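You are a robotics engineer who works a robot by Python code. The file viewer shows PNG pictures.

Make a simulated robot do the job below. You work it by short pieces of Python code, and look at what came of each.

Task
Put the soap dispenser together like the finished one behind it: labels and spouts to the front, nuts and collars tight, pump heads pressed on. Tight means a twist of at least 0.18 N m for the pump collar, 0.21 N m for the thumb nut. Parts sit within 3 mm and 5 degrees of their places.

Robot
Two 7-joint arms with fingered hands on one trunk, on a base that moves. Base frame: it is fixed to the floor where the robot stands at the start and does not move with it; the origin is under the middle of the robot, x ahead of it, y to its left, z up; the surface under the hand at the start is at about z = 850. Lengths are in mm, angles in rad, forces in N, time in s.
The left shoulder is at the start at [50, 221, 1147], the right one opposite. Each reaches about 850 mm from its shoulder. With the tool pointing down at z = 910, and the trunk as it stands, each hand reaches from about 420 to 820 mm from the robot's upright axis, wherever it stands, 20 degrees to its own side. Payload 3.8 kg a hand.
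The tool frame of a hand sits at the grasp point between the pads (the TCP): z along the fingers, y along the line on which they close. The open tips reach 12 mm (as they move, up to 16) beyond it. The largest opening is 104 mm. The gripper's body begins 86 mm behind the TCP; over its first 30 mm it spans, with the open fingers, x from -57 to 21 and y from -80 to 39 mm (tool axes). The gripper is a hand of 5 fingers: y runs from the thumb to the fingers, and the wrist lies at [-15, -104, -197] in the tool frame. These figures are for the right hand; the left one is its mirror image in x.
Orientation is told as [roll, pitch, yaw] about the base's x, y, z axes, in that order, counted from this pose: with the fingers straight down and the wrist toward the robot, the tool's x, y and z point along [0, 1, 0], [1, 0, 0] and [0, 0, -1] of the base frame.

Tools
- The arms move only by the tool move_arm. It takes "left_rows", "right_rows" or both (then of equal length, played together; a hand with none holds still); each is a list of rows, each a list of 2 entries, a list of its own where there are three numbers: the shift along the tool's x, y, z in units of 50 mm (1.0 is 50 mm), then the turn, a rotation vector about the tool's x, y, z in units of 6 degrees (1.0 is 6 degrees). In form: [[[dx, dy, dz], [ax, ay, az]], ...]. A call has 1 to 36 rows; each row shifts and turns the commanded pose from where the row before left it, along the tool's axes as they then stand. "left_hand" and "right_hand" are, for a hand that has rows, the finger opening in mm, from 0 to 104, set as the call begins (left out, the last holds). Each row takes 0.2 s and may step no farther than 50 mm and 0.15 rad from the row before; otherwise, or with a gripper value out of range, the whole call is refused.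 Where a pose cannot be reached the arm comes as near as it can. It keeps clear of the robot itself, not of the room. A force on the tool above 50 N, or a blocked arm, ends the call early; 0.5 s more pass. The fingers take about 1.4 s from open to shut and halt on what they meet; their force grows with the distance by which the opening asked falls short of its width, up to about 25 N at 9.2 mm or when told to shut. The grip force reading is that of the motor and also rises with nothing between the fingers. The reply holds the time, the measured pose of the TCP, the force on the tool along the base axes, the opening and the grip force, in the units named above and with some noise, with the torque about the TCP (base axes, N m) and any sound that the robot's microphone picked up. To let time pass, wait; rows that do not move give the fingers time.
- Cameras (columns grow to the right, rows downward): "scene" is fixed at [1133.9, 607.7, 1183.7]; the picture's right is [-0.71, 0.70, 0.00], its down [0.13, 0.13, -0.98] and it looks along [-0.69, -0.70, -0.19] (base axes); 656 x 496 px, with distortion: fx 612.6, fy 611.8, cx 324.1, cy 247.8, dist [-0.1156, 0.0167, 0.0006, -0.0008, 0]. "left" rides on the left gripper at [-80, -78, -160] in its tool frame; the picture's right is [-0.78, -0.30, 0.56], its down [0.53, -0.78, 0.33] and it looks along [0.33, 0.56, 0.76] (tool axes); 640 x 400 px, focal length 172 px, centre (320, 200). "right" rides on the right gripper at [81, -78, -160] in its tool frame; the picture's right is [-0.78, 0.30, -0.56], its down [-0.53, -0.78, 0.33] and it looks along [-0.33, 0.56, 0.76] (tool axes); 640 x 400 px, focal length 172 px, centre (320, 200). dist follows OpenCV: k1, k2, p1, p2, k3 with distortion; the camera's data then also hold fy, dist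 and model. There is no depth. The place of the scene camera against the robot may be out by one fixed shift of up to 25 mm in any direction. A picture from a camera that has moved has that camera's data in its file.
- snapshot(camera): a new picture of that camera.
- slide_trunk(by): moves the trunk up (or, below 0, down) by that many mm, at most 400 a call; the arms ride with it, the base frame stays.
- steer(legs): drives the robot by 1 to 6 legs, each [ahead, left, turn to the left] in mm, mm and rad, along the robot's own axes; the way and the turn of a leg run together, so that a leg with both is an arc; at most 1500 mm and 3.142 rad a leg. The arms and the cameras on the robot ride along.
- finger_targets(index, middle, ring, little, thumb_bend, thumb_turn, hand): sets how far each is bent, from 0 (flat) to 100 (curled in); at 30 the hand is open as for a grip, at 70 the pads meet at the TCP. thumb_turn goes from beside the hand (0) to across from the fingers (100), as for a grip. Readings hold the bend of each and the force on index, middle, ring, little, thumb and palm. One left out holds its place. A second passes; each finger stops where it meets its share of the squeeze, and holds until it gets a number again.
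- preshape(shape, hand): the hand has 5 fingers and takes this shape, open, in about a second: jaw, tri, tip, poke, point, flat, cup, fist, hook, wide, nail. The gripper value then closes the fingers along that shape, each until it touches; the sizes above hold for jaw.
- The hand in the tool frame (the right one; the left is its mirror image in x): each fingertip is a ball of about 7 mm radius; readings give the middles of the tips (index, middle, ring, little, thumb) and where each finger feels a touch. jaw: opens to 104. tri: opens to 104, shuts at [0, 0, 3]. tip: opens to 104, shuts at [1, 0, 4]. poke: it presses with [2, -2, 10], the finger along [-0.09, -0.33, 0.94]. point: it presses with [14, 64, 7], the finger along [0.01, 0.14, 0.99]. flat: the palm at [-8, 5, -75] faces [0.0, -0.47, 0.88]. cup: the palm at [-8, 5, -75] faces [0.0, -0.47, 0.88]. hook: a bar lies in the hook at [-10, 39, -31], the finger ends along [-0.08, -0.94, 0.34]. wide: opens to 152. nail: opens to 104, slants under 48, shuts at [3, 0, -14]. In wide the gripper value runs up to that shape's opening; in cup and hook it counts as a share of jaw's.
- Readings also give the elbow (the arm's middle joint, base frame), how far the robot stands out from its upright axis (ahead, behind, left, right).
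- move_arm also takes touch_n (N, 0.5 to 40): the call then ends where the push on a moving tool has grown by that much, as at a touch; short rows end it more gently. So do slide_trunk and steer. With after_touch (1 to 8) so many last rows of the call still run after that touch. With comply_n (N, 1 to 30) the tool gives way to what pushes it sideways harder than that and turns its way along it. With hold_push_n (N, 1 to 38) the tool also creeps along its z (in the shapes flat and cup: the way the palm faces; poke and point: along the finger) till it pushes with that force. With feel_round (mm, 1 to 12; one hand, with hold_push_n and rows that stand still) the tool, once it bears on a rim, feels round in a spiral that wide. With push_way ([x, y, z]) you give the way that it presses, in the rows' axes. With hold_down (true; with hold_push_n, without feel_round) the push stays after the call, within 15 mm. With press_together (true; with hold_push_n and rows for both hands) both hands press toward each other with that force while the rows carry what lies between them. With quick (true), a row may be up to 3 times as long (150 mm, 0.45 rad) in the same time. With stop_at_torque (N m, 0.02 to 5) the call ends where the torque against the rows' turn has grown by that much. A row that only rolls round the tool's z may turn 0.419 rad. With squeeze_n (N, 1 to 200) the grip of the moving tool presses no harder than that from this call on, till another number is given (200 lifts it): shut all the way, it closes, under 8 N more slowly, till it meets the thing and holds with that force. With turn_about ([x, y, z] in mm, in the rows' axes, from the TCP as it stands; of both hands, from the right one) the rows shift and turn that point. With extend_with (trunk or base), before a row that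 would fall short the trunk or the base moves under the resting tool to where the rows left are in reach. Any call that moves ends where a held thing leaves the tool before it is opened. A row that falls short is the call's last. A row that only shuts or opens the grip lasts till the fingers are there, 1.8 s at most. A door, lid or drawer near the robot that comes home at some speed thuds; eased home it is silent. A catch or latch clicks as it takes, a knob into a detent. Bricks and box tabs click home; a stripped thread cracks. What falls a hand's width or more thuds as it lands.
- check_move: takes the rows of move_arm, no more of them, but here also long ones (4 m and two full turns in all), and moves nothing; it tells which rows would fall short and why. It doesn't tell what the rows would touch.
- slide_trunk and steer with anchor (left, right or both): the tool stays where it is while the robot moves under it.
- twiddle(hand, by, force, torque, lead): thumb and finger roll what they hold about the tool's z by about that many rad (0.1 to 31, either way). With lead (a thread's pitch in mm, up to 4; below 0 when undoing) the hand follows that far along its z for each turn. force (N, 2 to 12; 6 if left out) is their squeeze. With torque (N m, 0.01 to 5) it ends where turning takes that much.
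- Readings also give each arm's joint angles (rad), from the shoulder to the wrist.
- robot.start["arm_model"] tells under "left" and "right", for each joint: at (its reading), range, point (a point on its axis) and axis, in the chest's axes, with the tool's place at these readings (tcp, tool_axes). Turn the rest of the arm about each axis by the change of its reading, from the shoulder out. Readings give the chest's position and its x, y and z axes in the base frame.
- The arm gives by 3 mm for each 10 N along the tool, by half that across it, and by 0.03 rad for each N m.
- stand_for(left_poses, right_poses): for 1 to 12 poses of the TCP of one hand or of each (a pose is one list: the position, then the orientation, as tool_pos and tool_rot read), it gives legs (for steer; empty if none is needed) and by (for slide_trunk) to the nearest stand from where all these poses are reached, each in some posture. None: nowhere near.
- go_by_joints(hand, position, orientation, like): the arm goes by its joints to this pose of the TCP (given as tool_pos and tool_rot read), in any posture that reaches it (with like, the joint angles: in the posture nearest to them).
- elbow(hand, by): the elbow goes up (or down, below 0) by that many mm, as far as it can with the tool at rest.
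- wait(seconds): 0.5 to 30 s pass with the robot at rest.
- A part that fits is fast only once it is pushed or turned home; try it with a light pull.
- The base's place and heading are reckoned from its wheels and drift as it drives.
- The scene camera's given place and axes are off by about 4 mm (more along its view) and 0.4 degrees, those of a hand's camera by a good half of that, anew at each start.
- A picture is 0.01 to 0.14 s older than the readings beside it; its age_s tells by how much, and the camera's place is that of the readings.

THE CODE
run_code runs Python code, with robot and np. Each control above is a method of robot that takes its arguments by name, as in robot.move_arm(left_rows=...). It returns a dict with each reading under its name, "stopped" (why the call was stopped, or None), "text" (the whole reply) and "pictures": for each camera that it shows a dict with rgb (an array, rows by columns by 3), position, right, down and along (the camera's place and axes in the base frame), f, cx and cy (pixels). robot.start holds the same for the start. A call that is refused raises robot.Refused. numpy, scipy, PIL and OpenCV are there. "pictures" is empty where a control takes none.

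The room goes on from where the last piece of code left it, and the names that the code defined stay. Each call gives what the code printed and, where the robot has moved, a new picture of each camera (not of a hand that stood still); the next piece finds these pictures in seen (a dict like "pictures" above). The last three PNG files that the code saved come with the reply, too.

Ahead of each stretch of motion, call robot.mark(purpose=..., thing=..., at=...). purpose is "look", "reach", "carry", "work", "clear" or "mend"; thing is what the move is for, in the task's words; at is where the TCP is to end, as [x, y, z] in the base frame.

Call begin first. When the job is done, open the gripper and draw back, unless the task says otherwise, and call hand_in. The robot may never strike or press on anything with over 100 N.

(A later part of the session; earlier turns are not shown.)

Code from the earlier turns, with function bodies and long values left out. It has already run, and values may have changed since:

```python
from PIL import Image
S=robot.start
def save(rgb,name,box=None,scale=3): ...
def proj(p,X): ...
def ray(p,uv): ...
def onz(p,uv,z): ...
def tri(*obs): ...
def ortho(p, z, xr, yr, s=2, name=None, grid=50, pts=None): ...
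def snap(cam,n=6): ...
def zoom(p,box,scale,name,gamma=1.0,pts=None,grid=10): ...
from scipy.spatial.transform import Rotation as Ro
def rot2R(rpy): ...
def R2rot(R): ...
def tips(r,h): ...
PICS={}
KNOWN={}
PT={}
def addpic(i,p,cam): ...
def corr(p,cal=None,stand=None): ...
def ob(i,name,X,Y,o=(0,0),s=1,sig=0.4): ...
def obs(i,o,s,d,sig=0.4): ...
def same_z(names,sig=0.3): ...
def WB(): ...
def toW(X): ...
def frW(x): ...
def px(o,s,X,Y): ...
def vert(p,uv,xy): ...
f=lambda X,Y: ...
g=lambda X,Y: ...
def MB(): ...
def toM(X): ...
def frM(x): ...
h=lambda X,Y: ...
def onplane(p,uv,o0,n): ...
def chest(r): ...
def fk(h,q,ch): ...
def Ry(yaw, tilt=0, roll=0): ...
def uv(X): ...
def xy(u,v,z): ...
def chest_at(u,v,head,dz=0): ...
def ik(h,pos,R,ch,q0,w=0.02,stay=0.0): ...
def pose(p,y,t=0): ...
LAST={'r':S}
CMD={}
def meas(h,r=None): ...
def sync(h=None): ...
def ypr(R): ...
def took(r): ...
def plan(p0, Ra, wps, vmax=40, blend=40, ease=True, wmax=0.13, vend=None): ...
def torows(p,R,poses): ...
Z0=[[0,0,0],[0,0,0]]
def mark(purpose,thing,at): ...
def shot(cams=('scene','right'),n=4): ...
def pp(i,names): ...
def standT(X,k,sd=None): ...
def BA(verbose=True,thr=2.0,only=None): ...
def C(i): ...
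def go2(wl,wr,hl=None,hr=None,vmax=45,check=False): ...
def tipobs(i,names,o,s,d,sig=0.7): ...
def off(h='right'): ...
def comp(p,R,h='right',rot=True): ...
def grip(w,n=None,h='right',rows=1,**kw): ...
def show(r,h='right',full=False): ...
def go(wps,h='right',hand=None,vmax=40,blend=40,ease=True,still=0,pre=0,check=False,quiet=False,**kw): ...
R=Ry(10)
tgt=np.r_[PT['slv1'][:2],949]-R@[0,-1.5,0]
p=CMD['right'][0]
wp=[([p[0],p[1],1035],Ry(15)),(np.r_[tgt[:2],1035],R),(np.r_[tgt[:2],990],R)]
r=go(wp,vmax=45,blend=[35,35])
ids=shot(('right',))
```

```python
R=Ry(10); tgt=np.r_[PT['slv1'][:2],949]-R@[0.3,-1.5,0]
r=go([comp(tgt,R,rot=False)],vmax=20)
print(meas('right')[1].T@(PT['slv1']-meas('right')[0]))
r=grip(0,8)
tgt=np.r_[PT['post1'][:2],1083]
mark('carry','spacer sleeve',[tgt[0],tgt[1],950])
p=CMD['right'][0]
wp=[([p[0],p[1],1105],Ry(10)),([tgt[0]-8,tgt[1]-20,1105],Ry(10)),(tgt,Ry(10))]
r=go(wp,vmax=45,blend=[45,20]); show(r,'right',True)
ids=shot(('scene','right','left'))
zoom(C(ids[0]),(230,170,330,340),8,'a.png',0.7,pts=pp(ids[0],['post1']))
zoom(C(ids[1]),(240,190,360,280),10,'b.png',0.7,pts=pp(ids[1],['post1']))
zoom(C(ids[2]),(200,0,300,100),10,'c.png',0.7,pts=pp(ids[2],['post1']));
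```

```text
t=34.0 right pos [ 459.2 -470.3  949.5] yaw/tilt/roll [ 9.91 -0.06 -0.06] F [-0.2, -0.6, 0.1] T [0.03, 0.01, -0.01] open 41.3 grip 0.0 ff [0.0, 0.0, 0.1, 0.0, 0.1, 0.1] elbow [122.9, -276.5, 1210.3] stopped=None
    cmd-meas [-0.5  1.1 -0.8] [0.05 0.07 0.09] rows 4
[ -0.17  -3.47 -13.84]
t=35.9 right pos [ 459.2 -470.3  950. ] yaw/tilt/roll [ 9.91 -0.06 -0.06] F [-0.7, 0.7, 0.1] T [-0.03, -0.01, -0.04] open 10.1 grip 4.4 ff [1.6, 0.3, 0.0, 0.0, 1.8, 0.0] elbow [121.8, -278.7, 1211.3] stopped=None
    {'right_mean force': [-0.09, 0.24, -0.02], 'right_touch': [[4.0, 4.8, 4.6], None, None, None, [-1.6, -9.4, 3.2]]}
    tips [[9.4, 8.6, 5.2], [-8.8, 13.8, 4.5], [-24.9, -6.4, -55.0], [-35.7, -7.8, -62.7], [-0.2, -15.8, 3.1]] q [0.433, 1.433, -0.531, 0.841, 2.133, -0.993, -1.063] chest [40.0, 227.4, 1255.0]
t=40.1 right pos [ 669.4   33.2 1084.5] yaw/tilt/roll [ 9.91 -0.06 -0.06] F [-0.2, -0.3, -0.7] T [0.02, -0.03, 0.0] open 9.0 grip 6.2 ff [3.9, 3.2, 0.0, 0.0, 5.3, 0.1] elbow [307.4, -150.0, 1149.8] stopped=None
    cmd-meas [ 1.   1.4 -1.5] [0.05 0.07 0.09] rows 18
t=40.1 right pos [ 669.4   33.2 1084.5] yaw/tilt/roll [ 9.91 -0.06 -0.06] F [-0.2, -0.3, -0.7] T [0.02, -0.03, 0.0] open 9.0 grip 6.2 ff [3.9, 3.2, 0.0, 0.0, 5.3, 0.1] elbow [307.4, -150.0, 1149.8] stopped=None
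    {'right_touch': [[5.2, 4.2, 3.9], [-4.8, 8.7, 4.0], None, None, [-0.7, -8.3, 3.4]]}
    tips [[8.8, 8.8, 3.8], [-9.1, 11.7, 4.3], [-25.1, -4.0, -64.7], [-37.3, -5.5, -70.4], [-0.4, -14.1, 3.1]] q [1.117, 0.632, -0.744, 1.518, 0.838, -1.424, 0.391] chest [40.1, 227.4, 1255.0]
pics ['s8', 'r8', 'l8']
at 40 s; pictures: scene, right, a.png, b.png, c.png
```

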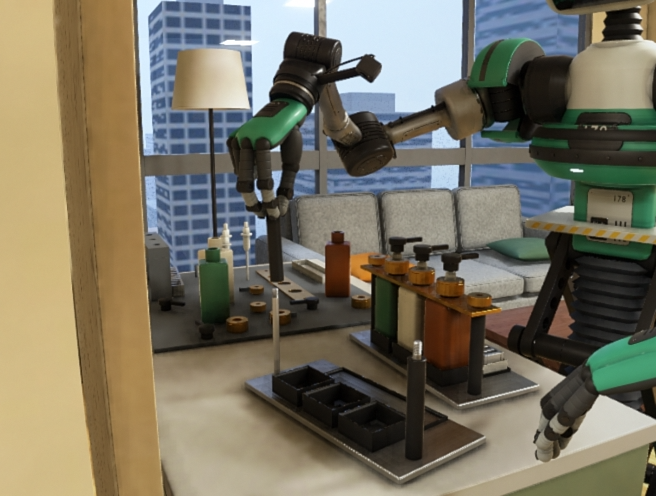

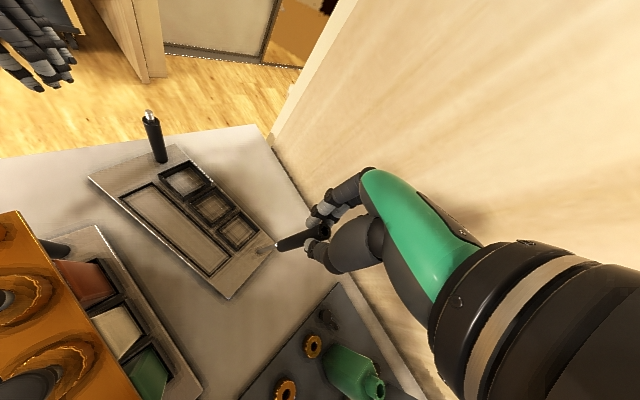

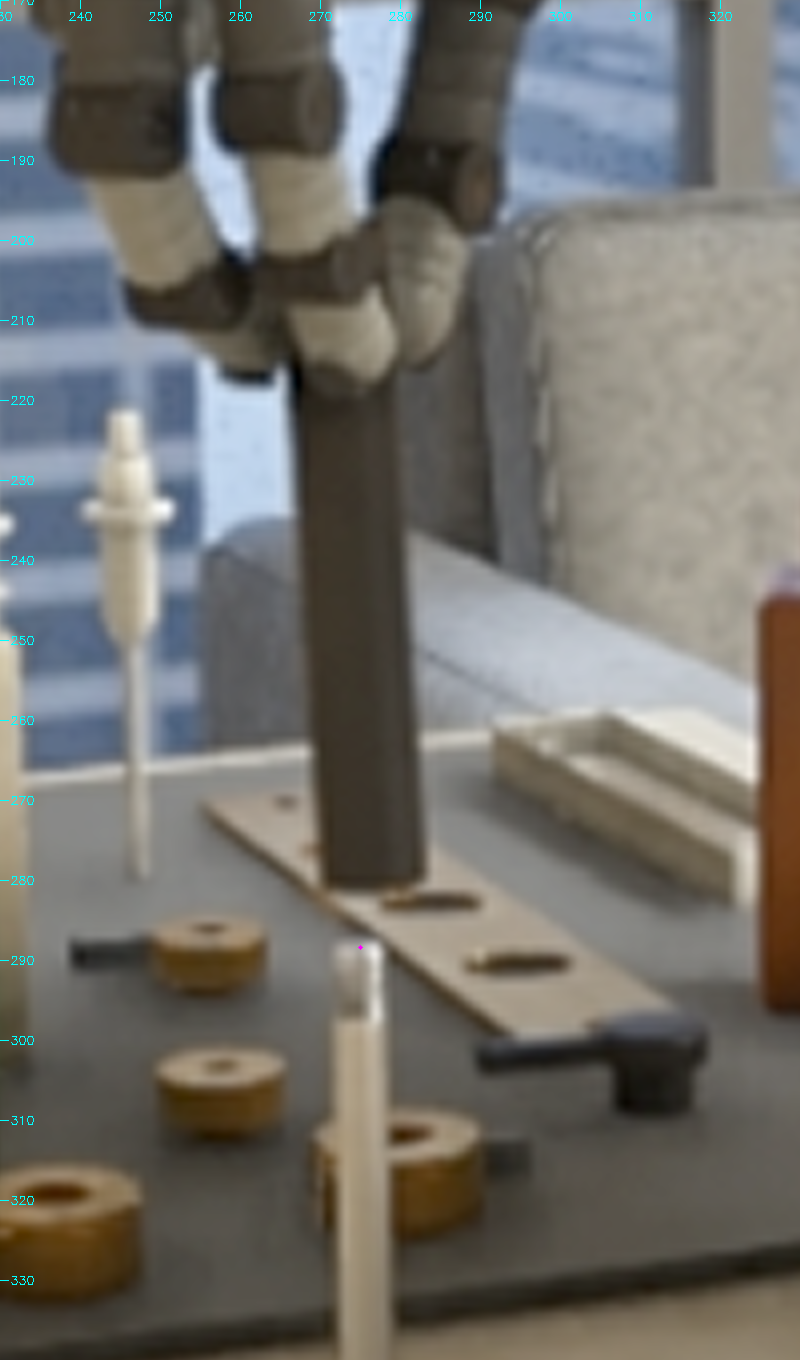

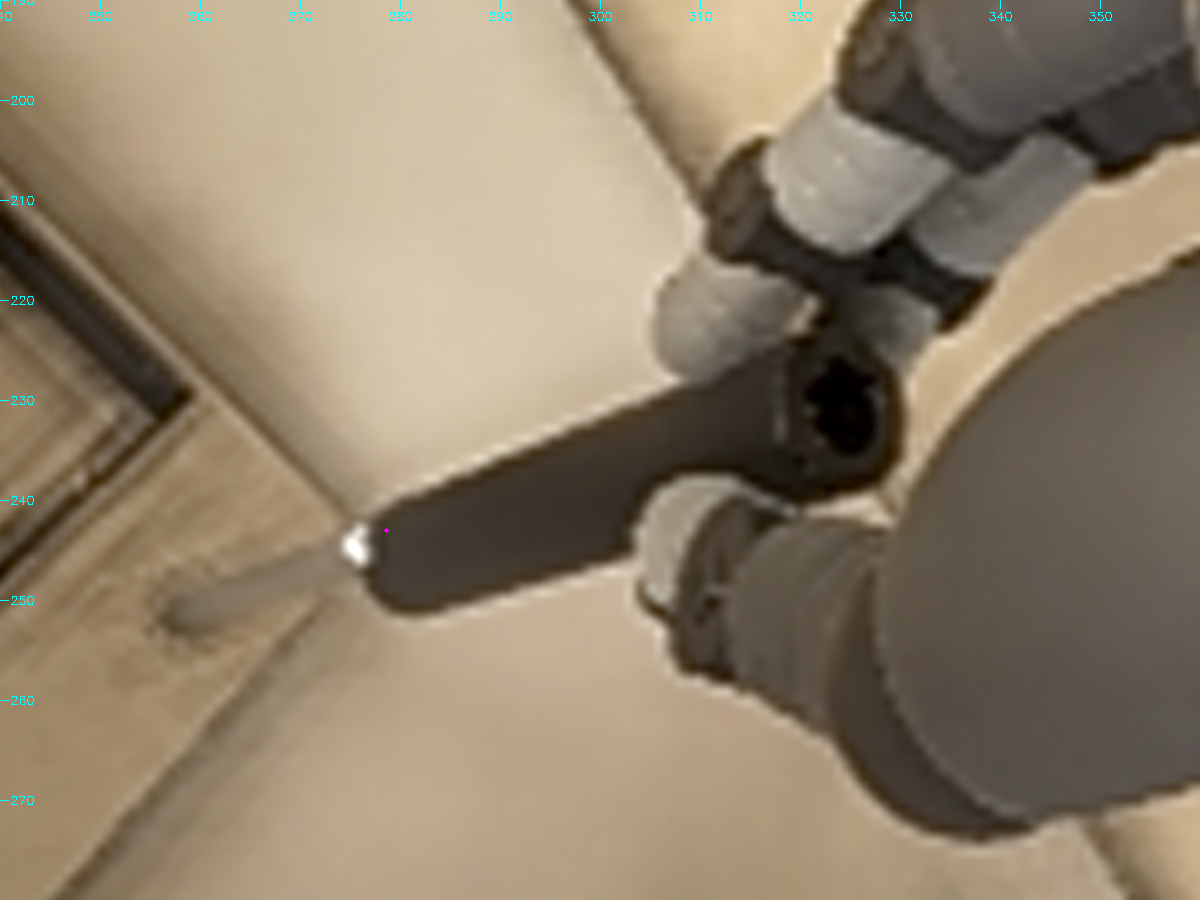

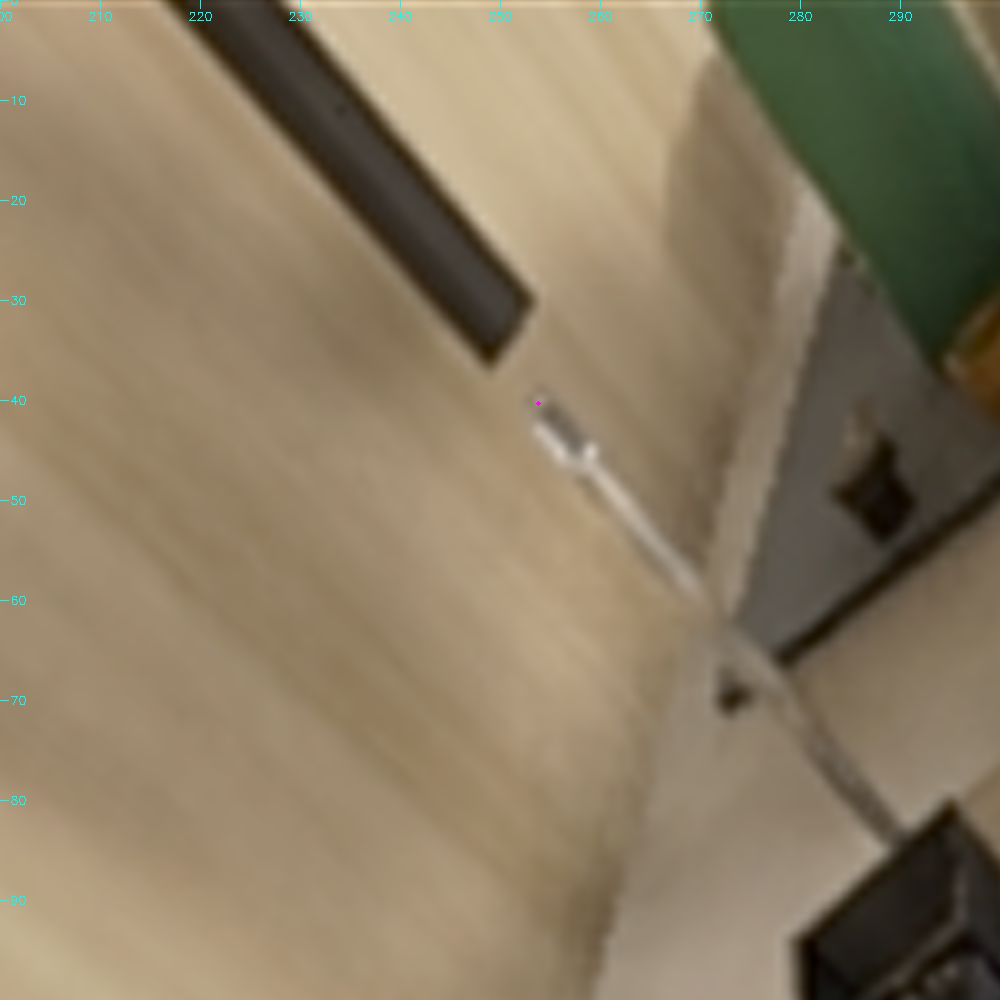

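```python
a=tri((C('s8'),px((230,170),8,374,880)),(C('l8'),px((200,0),10,512,333)))
b=tri((C('s8'),px((230,170),8,358,946)),(C('l8'),px((200,0),10,536,408)))
print(a,b,PT['post1'],a[0]-b[0])
def tooly(i,X): 
    p,R=meas('right',PICS[i]['r']); return (np.asarray(X)-p)@R
top=onz(C('r8'),px((240,190),10,840,407),meas('right')[0][2]+13.5); print(top,tooly('r8',top),tooly('r8',a[0]))
print(onz(C('r8'),px((240,190),10,418,557),a[0][2]))
```

```text
(array([665.7,  32.8, 990.6]), [0.1, 0.1]) (array([671.3,  35.2, 980.8]), [0.3, 0.3]) [670.43  34.57 980.66] [-5.6 -2.4  9.8]
[ 669.28   30.13 1098.  ] [ -3.01  -0.63 -13.5 ] [ 0.34 -3.81 93.9 ]
[666.77  30.52 990.6 ]
at 40 s; pictures: none, as the robot has not moved
```

```python
p,R=CMD['right']
r=go([(p+[5.2,2.2,-3],R),(p+[4.6,2.2,-24],R)],vmax=4,ease=False,blend=0,touch_n=3)
if not r['stopped']:
    r=go([(p+[1.0,3.2,-80],R),(np.r_[p[:2]+[0.8,3.4],945],R)],vmax=4.5,ease=False,blend=0,touch_n=6)
ids=shot(('scene',))
zoom(C(ids[0]),(230,250,330,410),7,'a.png',0.7,pts=pp(ids[0],['post1','bBR']));
```

```text
t=41.6 right pos [ 674.7   36.8 1075. ] yaw/tilt/roll [ 9.91 -0.06 -0.06] F [-0.1, -0.1, 0.0] T [0.01, 0.02, 0.01] open 9.0 grip 7.3 ff [4.4, 3.9, 0.0, 0.0, 6.3, 0.0] elbow [309.7, -147.5, 1147.4] stopped=stopped in row 5 (right hand): the force on the tool changed by as much as was asked; the commanded pose now lies on the row's line, as far along as the tool got
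    cmd-meas [ 0.8 -0.  -0. ] [0.05 0.07 0.09] rows 7
pics ['s9']
at 42 s; pictures: scene, right, a.png
```

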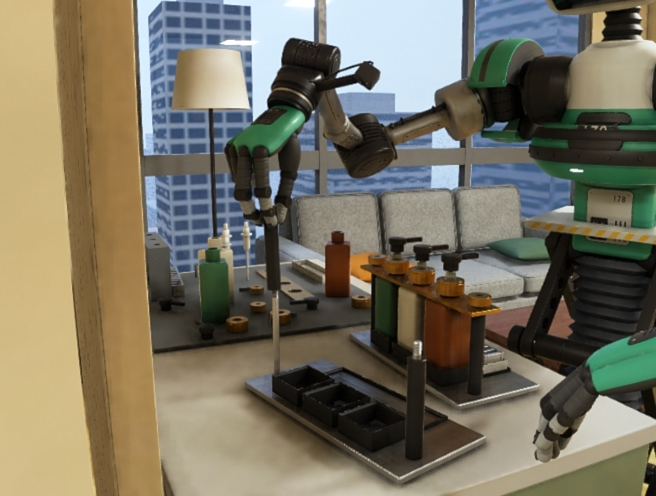

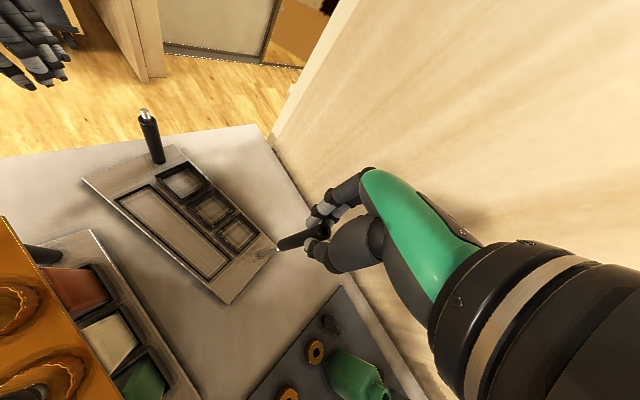

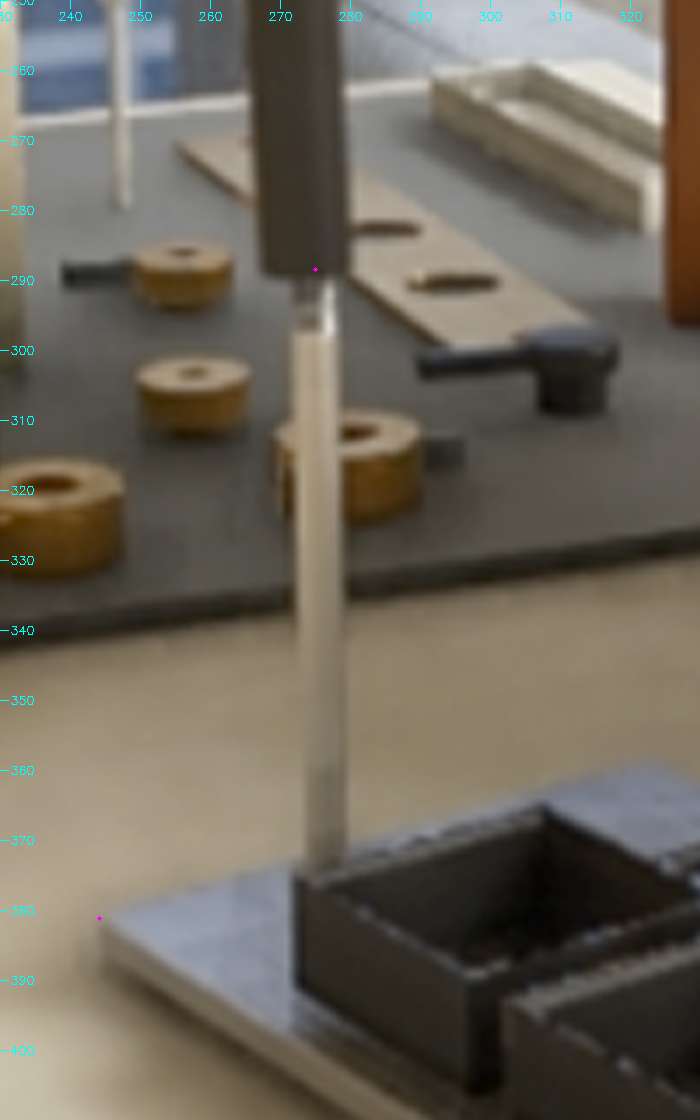

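```python
ids=shot(('scene','right','left'))
def multi(items,name):
    ims=[zoom(C(i),b,s,None,g,pts=pts) for i,b,s,g,pts in items]; H=max(m.shape[0] for m in ims)
    Image.fromarray(np.hstack([np.pad(m,((0,H-m.shape[0]),(0,4),(0,0))) for m in ims])).save(name)
def around(i,X,w,s,g=0.7,pts=None):
    c=proj(C(i),np.asarray(X,float)).round().astype(int); b=(c[0]-w,c[1]-w,c[0]+w,c[1]+w)
    return (i,b,s,g,None if pts is None else proj(C(i),np.asarray(pts,float)))
def views(ids,X,name='a.png',w=20,s=12,g=0.7,pts=None):
    it=[around(i,X,w,s,g,pts) for i in ids]; multi(it,name)
    global VW; VW=[]; x=0
    for i,b,s_,_,_ in it: VW.append((i,b,s_,x)); x+=int((b[2]-b[0])*s_)+4
def vp(X,Y):
    for i,b,s,x in VW[::-1]:
        if X>=x: return C(i),(b[0]+(X-x)/s,b[1]+Y/s)
views(ids,PT['post1'],pts=[PT['post1']+[0,0,-z] for z in (-20,0,20,40)])
```

```text
pics ['s10', 'r10', 'l10']
at 42 s; pictures: a.png
```

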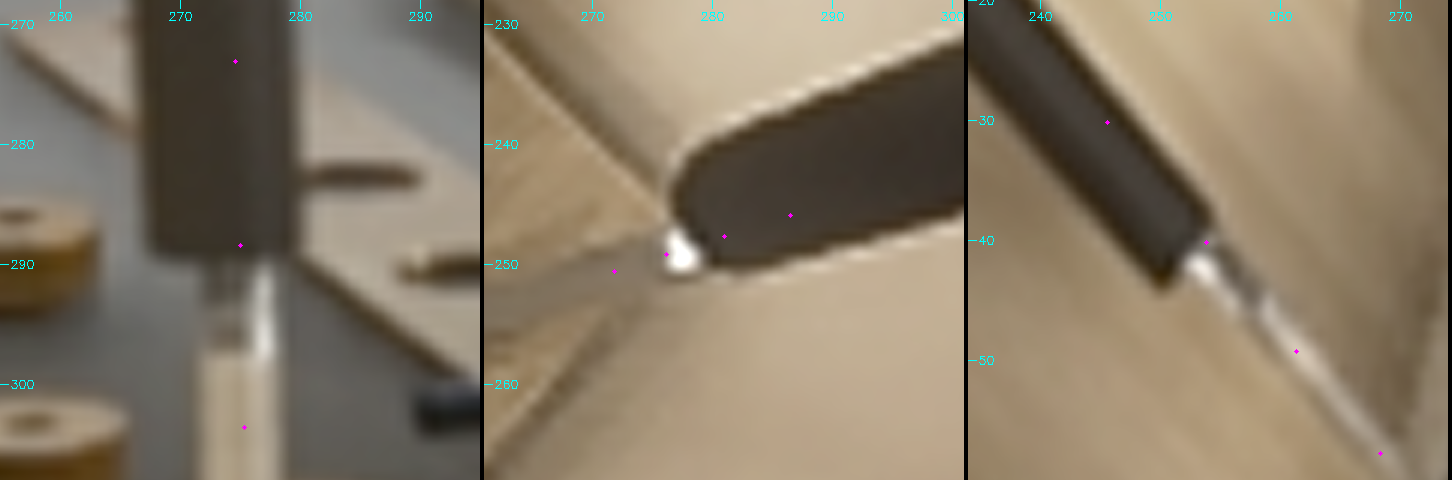

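```python
p,R=CMD['right']; m=meas('right')[0]
q=m+[-2.8,-1.3,0]
r=go([(q+[0,0,2],R),(q+[0,0,-20],R)],vmax=3,ease=False,blend=0,touch_n=3)
if not r['stopped']:
    r=go([(np.r_[671,35.5,1010],R),(np.r_[670.5,35.5,945],R)],vmax=4.5,ease=False,blend=0,touch_n=6)
ids=shot(('scene','right','left'))
views(ids,PT['post1'],pts=[PT['post1']+[0,0,-z] for z in (-20,0,20,40)])
```

```text
t=43.2 right pos [ 672.6   34.8 1074.4] yaw/tilt/roll [ 9.91 -0.06 -0.06] F [0.5, 0.2, 1.4] T [0.0, 0.01, 0.0] open 9.4 grip 7.6 ff [4.7, 4.5, 0.0, 0.0, 7.0, 0.0] elbow [307.5, -148.0, 1149.6] stopped=stopped in row 5 (right hand): the force on the tool changed by as much as was asked; the commanded pose now lies on the row's line, as far along as the tool got
    cmd-meas [-0.7  0.7  0. ] [0.05 0.07 0.09] rows 9
pics ['s11', 'r11', 'l11']
at 43 s; pictures: scene, right, a.png
```

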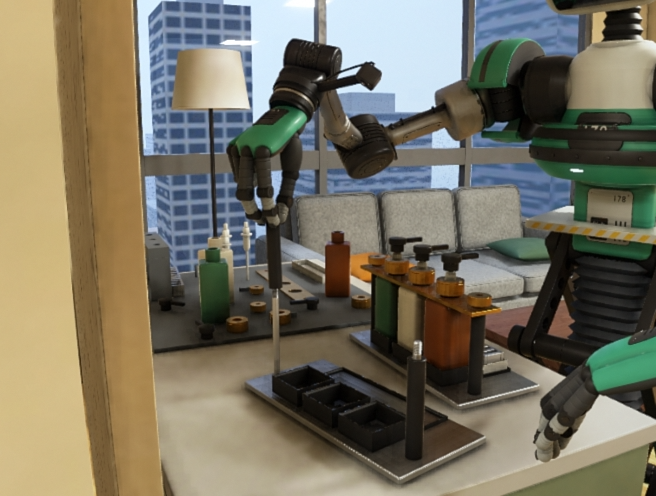

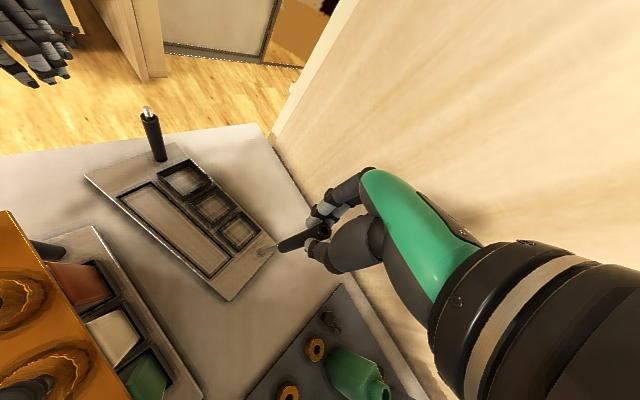

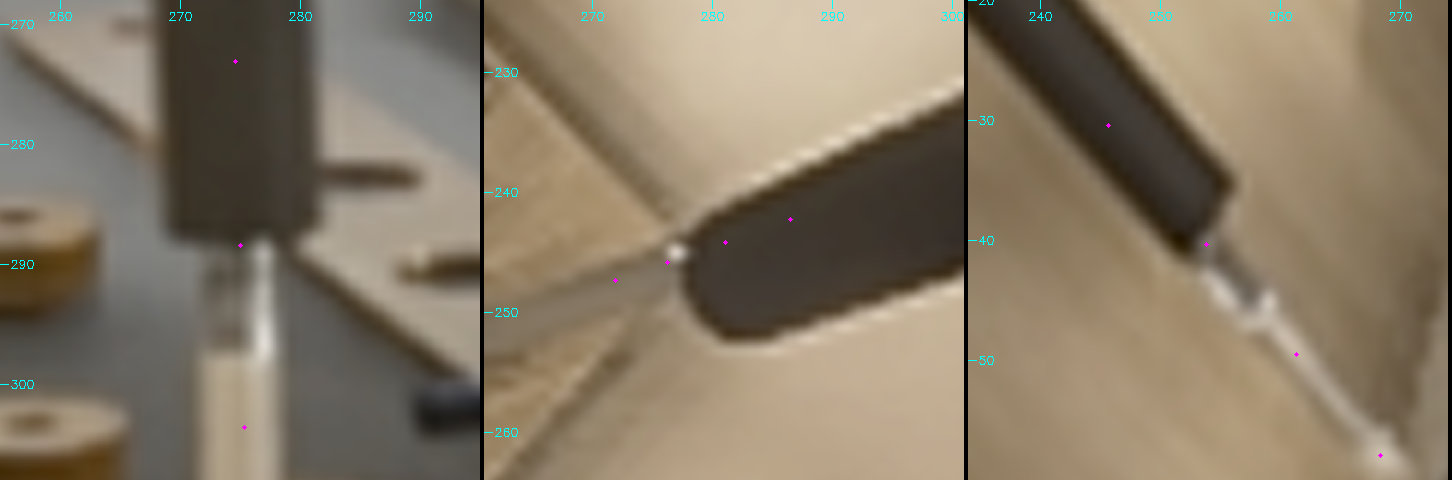

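```python
mark('mend','spacer sleeve',[671,35,950])
p,R=CMD['right']
r=go([(np.array([674.0,36.0,1078.5]),R)],vmax=3,ease=False,hand=0,squeeze_n=14,still=2); show(r,'right',True)
ids=shot(('scene','right','left'),6)
views(ids,PT['post1'],pts=[PT['post1']+[0,0,-z] for z in (-20,0,20,40)])
```

```text
t=44.0 right pos [ 674.    35.8 1078.5] yaw/tilt/roll [ 9.91 -0.06 -0.06] F [0.0, -0.3, -0.4] T [-0.02, -0.01, -0.03] open 9.3 grip 9.7 ff [4.5, 4.2, 0.0, 0.0, 8.4, 0.0] elbow [308.1, -147.1, 1147.9] stopped=None
    {'right_mean force': [-0.29, 0.1, -0.27]}
    cmd-meas [0.  0.2 0. ] [0.05 0.07 0.09] rows 4
t=44.0 right pos [ 674.    35.8 1078.5] yaw/tilt/roll [ 9.91 -0.06 -0.06] F [0.0, -0.3, -0.4] T [-0.02, -0.01, -0.03] open 9.3 grip 9.7 ff [4.5, 4.2, 0.0, 0.0, 8.4, 0.0] elbow [308.1, -147.1, 1147.9] stopped=None
    {'right_mean force': [-0.29, 0.1, -0.27], 'right_touch': [[6.4, 4.6, 4.3], [-6.0, 7.7, 3.1], None, None, [-0.3, -7.6, 2.8]]}
    tips [[8.8, 8.8, 3.8], [-8.5, 10.1, 3.2], [-25.1, -4.0, -64.7], [-37.3, -5.5, -70.4], [0.0, -13.1, 2.5]] q [1.11, 0.618, -0.745, 1.501, 0.826, -1.41, 0.387] chest [40.1, 227.4, 1255.0]
pics ['s12', 'r12', 'l12']
at 44 s; pictures: scene, right, a.png
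```

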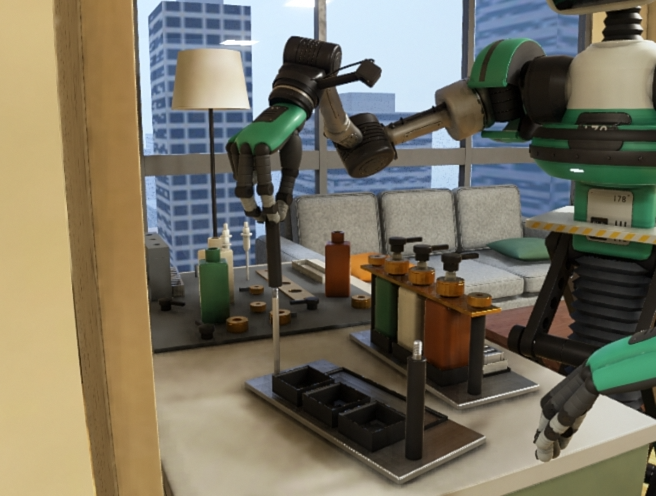

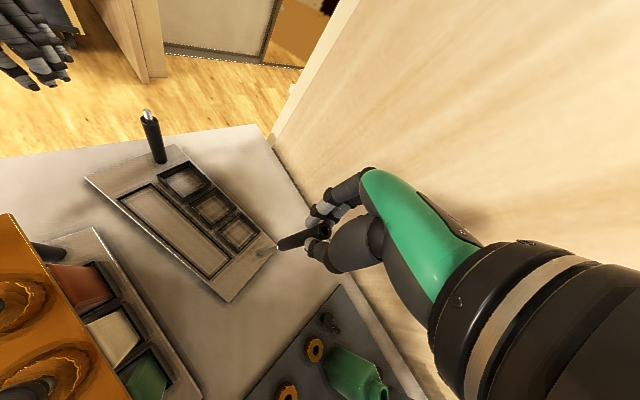

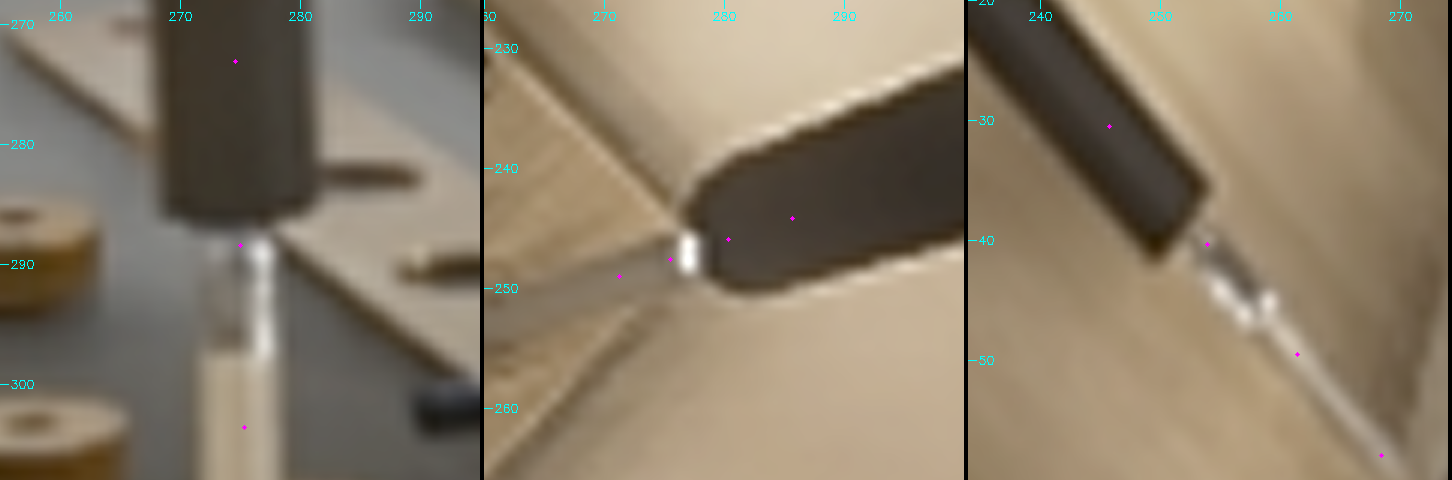

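```python
mark('carry','spacer sleeve',[671,35,950])
p,R=CMD['right']
r=go([(p+[-0.8,0,-3],R),(p+[-1.2,0,-22],R)],vmax=2.5,ease=False,blend=0,touch_n=4)
if not r['stopped']:
    r=go([(np.r_[671,35.5,1010],R),(np.r_[670.5,35.5,945],R)],vmax=4.5,ease=False,blend=0,touch_n=7)
ids=shot(('scene','right','left'))
views(ids,PT['post1'],pts=[PT['post1']+[0,0,-z] for z in (-20,0,20,40)])
```

```text
t=46.2 right pos [ 671.9   36.2 1056.2] yaw/tilt/roll [ 9.91 -0.06 -0.06] F [-1.1, 0.6, -1.0] T [-0.01, 0.01, 0.0] open 9.4 grip 10.2 ff [4.7, 4.6, 0.1, 0.0, 8.2, 0.1] elbow [304.5, -146.2, 1138.8] stopped=None
    cmd-meas [ 0.9 -0.2  0.3] [0.05 0.07 0.09] rows 9
t=51.9 right pos [672.4  35.9 952.2] yaw/tilt/roll [ 9.91 -0.17 -0.06] F [0.1, -0.1, 1.5] T [-0.02, 0.02, -0.01] open 8.6 grip 14.8 ff [8.0, 6.4, 0.0, 0.0, 12.3, 0.1] elbow [282.2, -145.0, 1102.4] stopped=stopped in row 25 (right hand): the force on the tool changed by as much as was asked; the commanded pose now lies on the row's line, as far along as the tool got
    cmd-meas [-1.8 -0.4  0. ] [0.03 0.18 0.09] rows 25
pics ['s13', 'r13', 'l13']
at 52 s; pictures: scene, right, a.png
```

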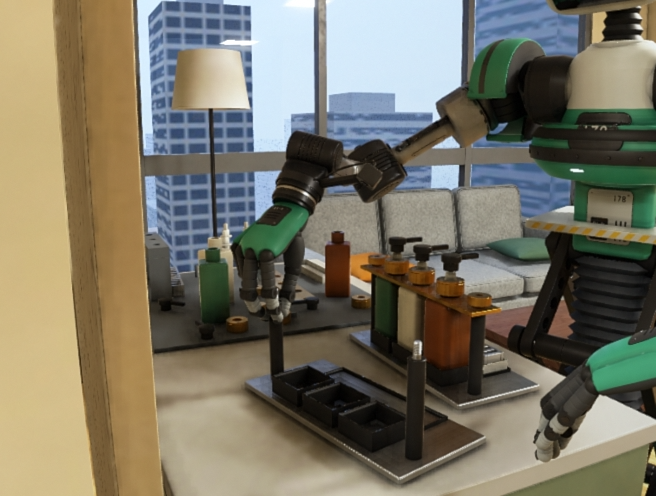

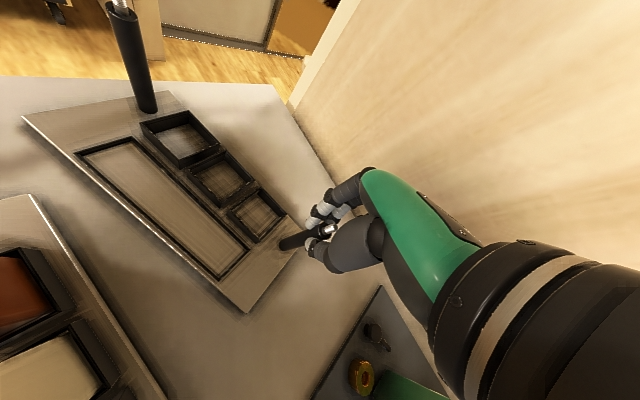

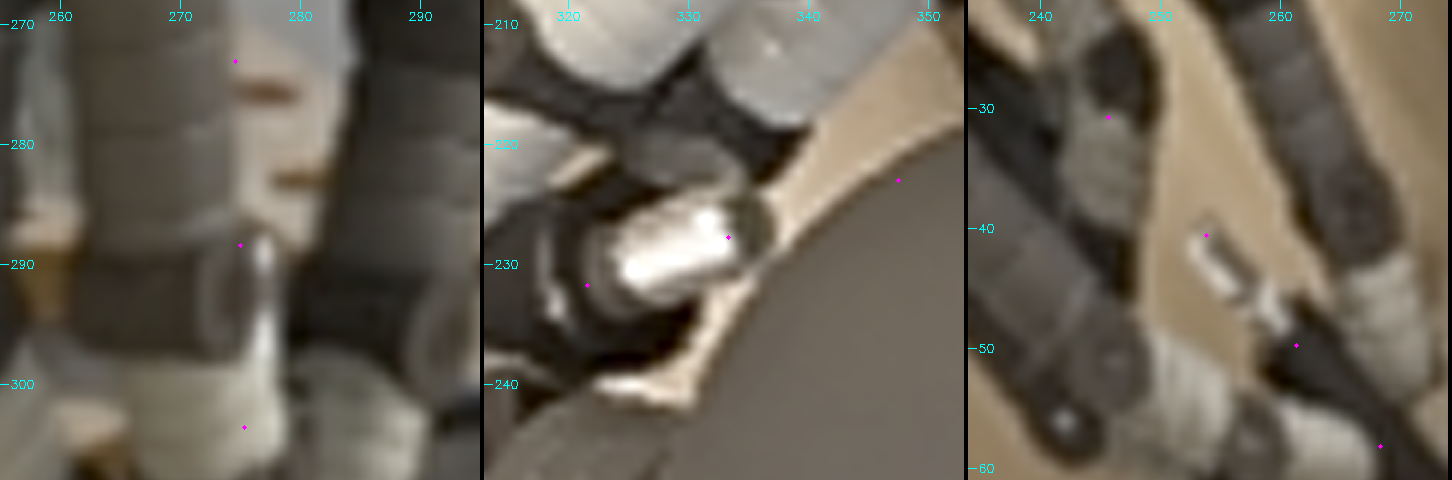

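```python
WR=np.array([-15,-104,-197.]); AX7=np.array([0,0.602,0.799]); N7=np.array([0,0.799,-0.602])
def ring(s,rad,n=24):
    t=np.linspace(0,2*np.pi,n,endpoint=False); return WR+AX7*s+rad*(np.outer(np.cos(t),[1,0,0])+np.outer(np.sin(t),N7))
def tow(i,X,h='right'):
    p,R=meas(h,PICS[i]['r']); return p+np.asarray(X)@R.T
pts=np.vstack([ring(25,37),ring(95,37),[WR],[[81,-78,-160]]])
multi([('s13',(230,110,410,330),4,0.5,proj(C('s13'),tow('s13',pts))),('s2',(160,85,290,215),6,0.5,proj(C('s2'),tow('s2',pts)))],'a.png')
alln=[n for n in PT if n not in KNOWN]
zoom(C('r13'),(10,70,320,325),5,'b.png',0.6,pts=pp('r13',alln))
zoom(C('l13'),(150,0,450,180),5,'c.png',0.6,pts=proj(C('l13'),tow('s13',pts)));
```

```text
at 52 s; pictures: a.png, b.png, c.png
```

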